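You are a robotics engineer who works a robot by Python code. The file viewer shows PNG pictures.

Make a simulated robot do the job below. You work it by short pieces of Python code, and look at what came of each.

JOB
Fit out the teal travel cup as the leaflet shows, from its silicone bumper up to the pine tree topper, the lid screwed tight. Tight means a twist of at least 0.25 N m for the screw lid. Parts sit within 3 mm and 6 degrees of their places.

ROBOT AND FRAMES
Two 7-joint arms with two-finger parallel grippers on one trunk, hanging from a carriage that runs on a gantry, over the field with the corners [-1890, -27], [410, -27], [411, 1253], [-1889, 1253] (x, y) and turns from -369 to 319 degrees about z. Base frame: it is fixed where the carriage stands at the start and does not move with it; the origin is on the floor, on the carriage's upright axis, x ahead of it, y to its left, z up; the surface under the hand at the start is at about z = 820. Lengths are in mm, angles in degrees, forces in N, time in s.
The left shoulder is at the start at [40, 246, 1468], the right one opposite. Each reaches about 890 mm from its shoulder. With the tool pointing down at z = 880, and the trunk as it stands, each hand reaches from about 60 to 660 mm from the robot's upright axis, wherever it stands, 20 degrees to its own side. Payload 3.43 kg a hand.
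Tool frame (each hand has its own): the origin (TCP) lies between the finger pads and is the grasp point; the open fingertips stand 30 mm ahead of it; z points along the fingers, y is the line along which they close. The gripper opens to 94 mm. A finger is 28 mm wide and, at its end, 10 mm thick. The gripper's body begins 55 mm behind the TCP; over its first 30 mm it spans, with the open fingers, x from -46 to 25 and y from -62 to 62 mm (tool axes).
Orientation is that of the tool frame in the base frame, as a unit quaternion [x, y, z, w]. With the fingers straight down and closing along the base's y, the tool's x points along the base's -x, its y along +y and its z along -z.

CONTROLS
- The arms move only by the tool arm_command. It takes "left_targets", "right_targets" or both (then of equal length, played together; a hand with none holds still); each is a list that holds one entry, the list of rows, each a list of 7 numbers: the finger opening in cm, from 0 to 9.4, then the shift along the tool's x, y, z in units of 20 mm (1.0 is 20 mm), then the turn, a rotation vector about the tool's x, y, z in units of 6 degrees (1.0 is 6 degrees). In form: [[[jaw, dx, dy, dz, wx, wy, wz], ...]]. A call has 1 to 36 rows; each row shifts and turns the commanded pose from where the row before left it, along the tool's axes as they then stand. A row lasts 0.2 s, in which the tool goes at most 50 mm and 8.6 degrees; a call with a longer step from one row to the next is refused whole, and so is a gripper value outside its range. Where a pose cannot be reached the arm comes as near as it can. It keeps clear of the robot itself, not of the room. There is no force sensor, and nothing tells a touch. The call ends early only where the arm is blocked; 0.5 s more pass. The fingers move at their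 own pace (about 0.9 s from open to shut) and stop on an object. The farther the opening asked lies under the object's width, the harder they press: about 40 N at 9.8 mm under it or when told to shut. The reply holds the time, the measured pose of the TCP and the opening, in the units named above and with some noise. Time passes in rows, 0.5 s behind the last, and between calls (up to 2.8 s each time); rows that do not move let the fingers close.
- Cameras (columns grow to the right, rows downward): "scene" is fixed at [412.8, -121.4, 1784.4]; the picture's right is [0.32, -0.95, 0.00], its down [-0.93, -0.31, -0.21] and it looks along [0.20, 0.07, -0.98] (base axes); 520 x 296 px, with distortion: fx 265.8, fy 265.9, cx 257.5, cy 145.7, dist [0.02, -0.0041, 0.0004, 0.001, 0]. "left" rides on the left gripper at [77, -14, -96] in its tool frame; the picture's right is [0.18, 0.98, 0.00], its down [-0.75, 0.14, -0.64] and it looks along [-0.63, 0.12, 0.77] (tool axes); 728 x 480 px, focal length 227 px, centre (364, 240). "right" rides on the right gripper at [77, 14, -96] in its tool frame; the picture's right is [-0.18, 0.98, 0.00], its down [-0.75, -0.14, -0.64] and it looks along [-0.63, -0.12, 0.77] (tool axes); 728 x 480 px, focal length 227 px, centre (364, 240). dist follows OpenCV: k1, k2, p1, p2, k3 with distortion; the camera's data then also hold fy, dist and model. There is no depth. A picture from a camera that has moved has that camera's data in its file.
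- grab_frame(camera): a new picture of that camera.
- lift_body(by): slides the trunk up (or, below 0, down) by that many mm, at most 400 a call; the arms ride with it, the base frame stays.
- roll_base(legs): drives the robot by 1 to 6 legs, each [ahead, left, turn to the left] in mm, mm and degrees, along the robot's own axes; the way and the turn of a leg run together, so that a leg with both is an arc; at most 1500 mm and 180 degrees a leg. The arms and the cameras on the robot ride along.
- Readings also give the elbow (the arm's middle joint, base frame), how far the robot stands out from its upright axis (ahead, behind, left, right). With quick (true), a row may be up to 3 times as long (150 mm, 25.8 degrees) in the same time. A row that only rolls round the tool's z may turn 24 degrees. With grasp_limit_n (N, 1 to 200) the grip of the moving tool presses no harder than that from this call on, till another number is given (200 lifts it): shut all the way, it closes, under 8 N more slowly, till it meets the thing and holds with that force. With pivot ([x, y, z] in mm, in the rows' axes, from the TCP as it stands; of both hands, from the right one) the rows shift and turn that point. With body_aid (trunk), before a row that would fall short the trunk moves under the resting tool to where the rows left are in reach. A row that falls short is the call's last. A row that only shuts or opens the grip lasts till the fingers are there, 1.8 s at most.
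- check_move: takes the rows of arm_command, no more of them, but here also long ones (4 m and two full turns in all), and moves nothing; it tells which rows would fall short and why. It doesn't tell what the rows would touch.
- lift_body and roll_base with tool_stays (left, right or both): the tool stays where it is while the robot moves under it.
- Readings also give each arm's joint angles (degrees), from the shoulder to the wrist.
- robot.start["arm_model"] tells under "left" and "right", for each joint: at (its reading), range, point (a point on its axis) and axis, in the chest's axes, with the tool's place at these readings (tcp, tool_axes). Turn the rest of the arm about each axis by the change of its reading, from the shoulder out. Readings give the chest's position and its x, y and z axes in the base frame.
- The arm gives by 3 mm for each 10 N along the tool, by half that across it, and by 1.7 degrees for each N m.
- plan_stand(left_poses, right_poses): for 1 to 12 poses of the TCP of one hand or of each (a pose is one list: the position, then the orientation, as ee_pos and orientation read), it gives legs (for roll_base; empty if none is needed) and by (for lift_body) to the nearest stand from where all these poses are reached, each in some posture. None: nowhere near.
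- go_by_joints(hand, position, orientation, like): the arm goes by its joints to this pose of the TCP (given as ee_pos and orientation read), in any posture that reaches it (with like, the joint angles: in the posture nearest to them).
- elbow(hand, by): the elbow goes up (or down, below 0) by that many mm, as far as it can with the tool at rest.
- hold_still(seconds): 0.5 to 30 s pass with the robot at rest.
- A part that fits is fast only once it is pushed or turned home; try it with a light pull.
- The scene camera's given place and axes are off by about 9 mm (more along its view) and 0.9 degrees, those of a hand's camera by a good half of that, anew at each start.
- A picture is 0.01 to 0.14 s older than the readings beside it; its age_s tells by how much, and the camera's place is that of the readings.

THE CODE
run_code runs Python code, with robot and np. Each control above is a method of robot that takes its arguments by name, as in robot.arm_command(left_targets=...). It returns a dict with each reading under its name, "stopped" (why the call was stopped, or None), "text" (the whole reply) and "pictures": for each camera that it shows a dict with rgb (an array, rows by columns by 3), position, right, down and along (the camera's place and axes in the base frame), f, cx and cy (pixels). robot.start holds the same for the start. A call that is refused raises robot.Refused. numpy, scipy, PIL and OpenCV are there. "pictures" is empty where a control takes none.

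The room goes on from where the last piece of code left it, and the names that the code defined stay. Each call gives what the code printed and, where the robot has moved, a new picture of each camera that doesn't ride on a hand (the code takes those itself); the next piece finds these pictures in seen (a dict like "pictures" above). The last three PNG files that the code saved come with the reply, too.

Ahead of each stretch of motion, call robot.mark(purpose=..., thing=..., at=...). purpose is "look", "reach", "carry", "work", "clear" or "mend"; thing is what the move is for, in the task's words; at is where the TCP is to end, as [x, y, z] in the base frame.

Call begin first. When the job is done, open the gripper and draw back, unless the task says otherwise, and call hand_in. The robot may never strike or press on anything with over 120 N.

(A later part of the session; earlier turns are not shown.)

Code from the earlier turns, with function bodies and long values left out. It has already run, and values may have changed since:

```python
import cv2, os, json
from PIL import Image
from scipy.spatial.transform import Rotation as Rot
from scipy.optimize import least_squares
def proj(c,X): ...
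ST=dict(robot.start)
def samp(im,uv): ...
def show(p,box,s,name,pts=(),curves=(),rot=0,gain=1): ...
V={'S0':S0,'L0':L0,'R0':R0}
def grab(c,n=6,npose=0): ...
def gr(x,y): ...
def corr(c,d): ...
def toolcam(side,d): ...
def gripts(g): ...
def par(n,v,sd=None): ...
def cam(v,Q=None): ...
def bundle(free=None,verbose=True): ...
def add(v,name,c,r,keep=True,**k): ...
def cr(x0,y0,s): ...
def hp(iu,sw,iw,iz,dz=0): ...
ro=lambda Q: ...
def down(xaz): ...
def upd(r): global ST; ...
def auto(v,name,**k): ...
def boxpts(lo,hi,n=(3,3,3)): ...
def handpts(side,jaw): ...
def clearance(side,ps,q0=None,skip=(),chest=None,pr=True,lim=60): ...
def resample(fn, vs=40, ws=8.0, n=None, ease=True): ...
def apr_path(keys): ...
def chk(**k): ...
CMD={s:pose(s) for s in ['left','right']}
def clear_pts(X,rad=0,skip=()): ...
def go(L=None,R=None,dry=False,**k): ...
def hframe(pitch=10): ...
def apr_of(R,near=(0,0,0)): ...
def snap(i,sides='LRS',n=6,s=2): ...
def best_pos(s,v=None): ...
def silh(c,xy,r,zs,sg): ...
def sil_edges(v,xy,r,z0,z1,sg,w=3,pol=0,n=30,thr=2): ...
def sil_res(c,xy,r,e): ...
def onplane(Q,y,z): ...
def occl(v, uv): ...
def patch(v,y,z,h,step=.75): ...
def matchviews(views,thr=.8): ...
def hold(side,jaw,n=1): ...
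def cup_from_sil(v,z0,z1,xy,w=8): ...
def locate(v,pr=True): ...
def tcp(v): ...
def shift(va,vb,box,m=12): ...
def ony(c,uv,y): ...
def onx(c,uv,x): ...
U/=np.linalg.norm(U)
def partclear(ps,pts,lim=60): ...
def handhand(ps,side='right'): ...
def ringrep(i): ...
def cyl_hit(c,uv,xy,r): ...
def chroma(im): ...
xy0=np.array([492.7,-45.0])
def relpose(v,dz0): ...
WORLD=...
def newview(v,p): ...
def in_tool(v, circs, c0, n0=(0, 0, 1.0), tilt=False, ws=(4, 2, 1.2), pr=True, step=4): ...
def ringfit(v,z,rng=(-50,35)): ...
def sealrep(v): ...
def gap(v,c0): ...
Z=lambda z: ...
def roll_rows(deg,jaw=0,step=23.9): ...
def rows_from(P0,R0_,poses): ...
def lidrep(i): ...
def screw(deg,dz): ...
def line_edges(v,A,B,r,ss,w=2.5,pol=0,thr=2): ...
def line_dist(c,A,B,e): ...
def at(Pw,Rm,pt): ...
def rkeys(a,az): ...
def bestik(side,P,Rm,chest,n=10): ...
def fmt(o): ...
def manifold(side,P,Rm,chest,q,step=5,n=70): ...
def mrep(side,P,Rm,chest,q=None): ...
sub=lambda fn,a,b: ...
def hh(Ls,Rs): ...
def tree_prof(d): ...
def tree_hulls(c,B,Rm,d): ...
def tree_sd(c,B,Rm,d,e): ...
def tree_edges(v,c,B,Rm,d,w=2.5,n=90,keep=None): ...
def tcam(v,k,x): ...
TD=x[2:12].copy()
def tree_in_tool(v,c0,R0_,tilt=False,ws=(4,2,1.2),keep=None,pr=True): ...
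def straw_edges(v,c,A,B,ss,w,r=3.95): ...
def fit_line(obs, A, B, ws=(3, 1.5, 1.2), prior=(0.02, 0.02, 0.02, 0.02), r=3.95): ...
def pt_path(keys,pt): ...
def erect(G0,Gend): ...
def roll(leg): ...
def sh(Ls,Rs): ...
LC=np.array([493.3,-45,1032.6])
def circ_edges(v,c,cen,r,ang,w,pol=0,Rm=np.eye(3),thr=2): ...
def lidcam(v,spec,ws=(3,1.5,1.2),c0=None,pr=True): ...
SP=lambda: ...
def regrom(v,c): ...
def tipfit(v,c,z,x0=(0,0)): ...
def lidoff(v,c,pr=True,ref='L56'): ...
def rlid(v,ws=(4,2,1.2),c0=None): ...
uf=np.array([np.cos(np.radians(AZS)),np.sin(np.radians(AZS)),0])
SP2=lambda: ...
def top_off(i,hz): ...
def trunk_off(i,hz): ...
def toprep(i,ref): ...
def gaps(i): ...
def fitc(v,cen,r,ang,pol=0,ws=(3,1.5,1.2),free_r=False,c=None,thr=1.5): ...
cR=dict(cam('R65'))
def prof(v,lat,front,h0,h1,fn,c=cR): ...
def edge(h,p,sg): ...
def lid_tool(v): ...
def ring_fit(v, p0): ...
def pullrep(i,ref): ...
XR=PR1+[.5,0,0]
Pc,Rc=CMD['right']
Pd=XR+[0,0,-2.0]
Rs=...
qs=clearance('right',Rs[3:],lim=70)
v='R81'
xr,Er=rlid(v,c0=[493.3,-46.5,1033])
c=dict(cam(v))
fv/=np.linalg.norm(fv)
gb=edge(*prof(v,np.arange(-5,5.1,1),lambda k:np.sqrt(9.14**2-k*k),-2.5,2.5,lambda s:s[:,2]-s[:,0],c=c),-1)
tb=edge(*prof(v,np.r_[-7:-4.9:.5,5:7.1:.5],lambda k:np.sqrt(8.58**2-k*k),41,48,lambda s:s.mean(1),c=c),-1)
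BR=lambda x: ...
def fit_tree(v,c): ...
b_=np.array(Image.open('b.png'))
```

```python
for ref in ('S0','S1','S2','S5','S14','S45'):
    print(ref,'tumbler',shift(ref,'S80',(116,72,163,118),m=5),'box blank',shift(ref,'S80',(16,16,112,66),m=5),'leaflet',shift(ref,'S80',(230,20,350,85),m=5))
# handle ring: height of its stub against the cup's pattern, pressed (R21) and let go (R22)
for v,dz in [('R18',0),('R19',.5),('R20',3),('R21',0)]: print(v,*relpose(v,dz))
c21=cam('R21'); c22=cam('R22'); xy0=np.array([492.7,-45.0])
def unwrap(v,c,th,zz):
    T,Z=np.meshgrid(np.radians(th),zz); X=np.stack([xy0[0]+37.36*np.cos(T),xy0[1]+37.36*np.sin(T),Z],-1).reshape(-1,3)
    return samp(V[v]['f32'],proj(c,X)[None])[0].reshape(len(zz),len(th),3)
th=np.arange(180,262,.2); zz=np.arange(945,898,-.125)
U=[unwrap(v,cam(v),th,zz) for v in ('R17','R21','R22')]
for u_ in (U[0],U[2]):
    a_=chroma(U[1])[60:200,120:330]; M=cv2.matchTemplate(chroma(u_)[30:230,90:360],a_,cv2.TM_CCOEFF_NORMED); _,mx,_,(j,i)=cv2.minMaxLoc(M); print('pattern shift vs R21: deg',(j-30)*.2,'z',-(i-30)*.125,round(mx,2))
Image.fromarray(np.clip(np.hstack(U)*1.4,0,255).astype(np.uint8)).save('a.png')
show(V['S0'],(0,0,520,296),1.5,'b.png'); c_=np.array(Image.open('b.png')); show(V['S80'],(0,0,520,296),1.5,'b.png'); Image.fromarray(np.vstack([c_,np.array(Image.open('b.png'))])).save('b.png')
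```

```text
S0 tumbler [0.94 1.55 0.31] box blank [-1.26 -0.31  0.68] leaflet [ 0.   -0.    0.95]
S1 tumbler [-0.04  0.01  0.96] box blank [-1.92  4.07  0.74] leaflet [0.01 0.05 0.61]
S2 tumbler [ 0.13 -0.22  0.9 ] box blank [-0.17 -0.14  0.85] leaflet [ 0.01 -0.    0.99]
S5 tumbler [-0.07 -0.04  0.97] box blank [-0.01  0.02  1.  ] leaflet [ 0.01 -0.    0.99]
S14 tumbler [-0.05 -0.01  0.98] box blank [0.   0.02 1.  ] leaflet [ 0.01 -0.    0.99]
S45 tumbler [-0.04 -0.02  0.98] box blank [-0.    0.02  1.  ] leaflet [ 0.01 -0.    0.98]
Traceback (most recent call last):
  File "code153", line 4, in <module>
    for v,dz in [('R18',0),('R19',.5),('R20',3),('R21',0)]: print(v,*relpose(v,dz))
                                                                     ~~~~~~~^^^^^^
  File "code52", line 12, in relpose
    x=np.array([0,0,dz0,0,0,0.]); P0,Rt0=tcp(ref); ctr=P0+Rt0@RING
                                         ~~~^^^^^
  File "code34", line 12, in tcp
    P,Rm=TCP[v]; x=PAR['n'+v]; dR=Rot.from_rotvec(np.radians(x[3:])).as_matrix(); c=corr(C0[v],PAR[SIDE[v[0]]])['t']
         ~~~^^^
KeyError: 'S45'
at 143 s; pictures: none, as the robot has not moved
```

```python
xy0=np.array([492.7,-45.0])
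def unwrap(v,c,th,zz):
    T,Z=np.meshgrid(np.radians(th),zz); X=np.stack([xy0[0]+37.36*np.cos(T),xy0[1]+37.36*np.sin(T),Z],-1).reshape(-1,3)
    return samp(V[v]['f32'],proj(c,X)[None])[0].reshape(len(zz),len(th),3)
th=np.arange(172,250,.18); zz=np.arange(950,895,-.118)
vs=('R17','R19','R21','R22'); U=[unwrap(v,cam(v),th,zz) for v in vs]; out=[]
for v,u_ in zip(vs,U):
    a_=chroma(U[2])[130:400,170:330]; M=cv2.matchTemplate(chroma(u_)[90:440,130:370],a_,cv2.TM_CCOEFF_NORMED); _,mx,_,(j,i)=cv2.minMaxLoc(M); print(v,'pattern shift vs R21: deg',round((j-40)*.18,2),'z',round(-(i-40)*.118,2),round(mx,2))
    w=np.roll(u_,(40-i,40-j),(0,1)).copy(); w[::42]=255; out.append(w)
Image.fromarray(np.clip(np.vstack([np.hstack(out[:2]),np.hstack(out[2:])])*1.4,0,255).astype(np.uint8)).resize((1302,1402),Image.BICUBIC).save('a.png')
```

```text
R17 pattern shift vs R21: deg 0.0 z 0.71 1.0
R19 pattern shift vs R21: deg 0.72 z 1.18 0.97
R21 pattern shift vs R21: deg 0.0 z 0.0 1.0
R22 pattern shift vs R21: deg 1.98 z 0.94 0.78
at 143 s; pictures: a.png
```

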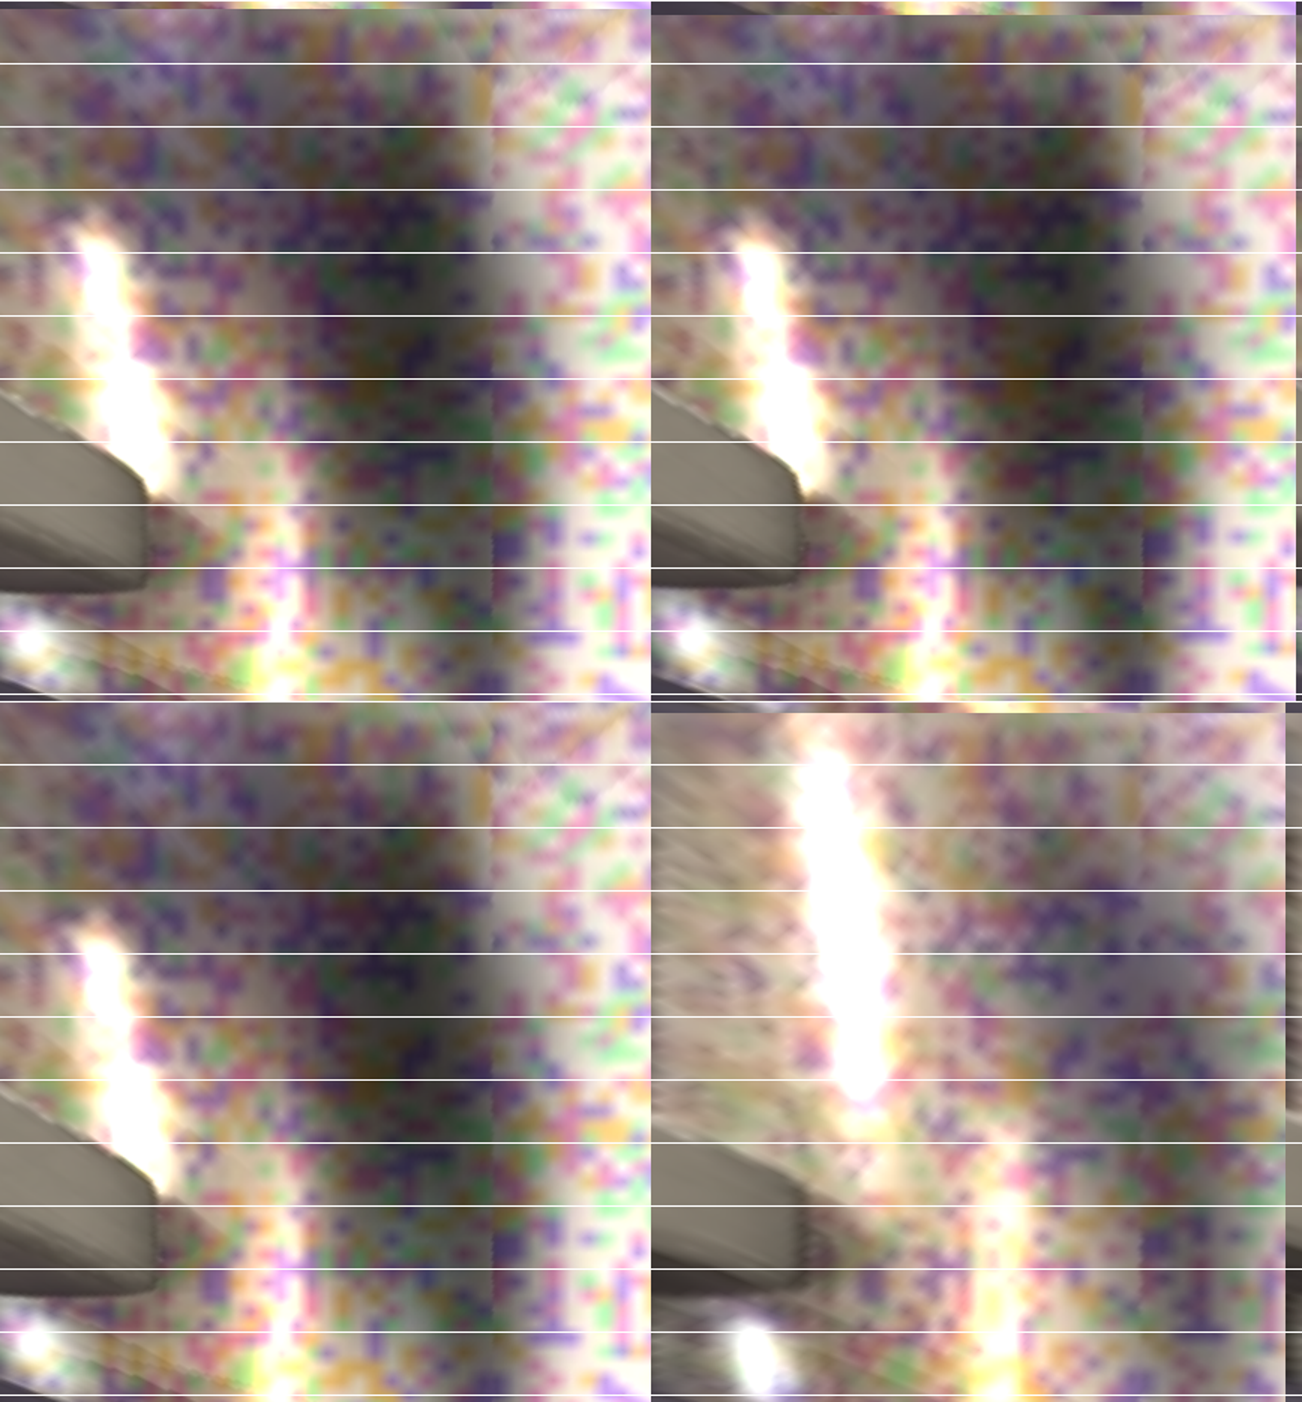

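Request:
hand_in()

```text
Handed in.
```

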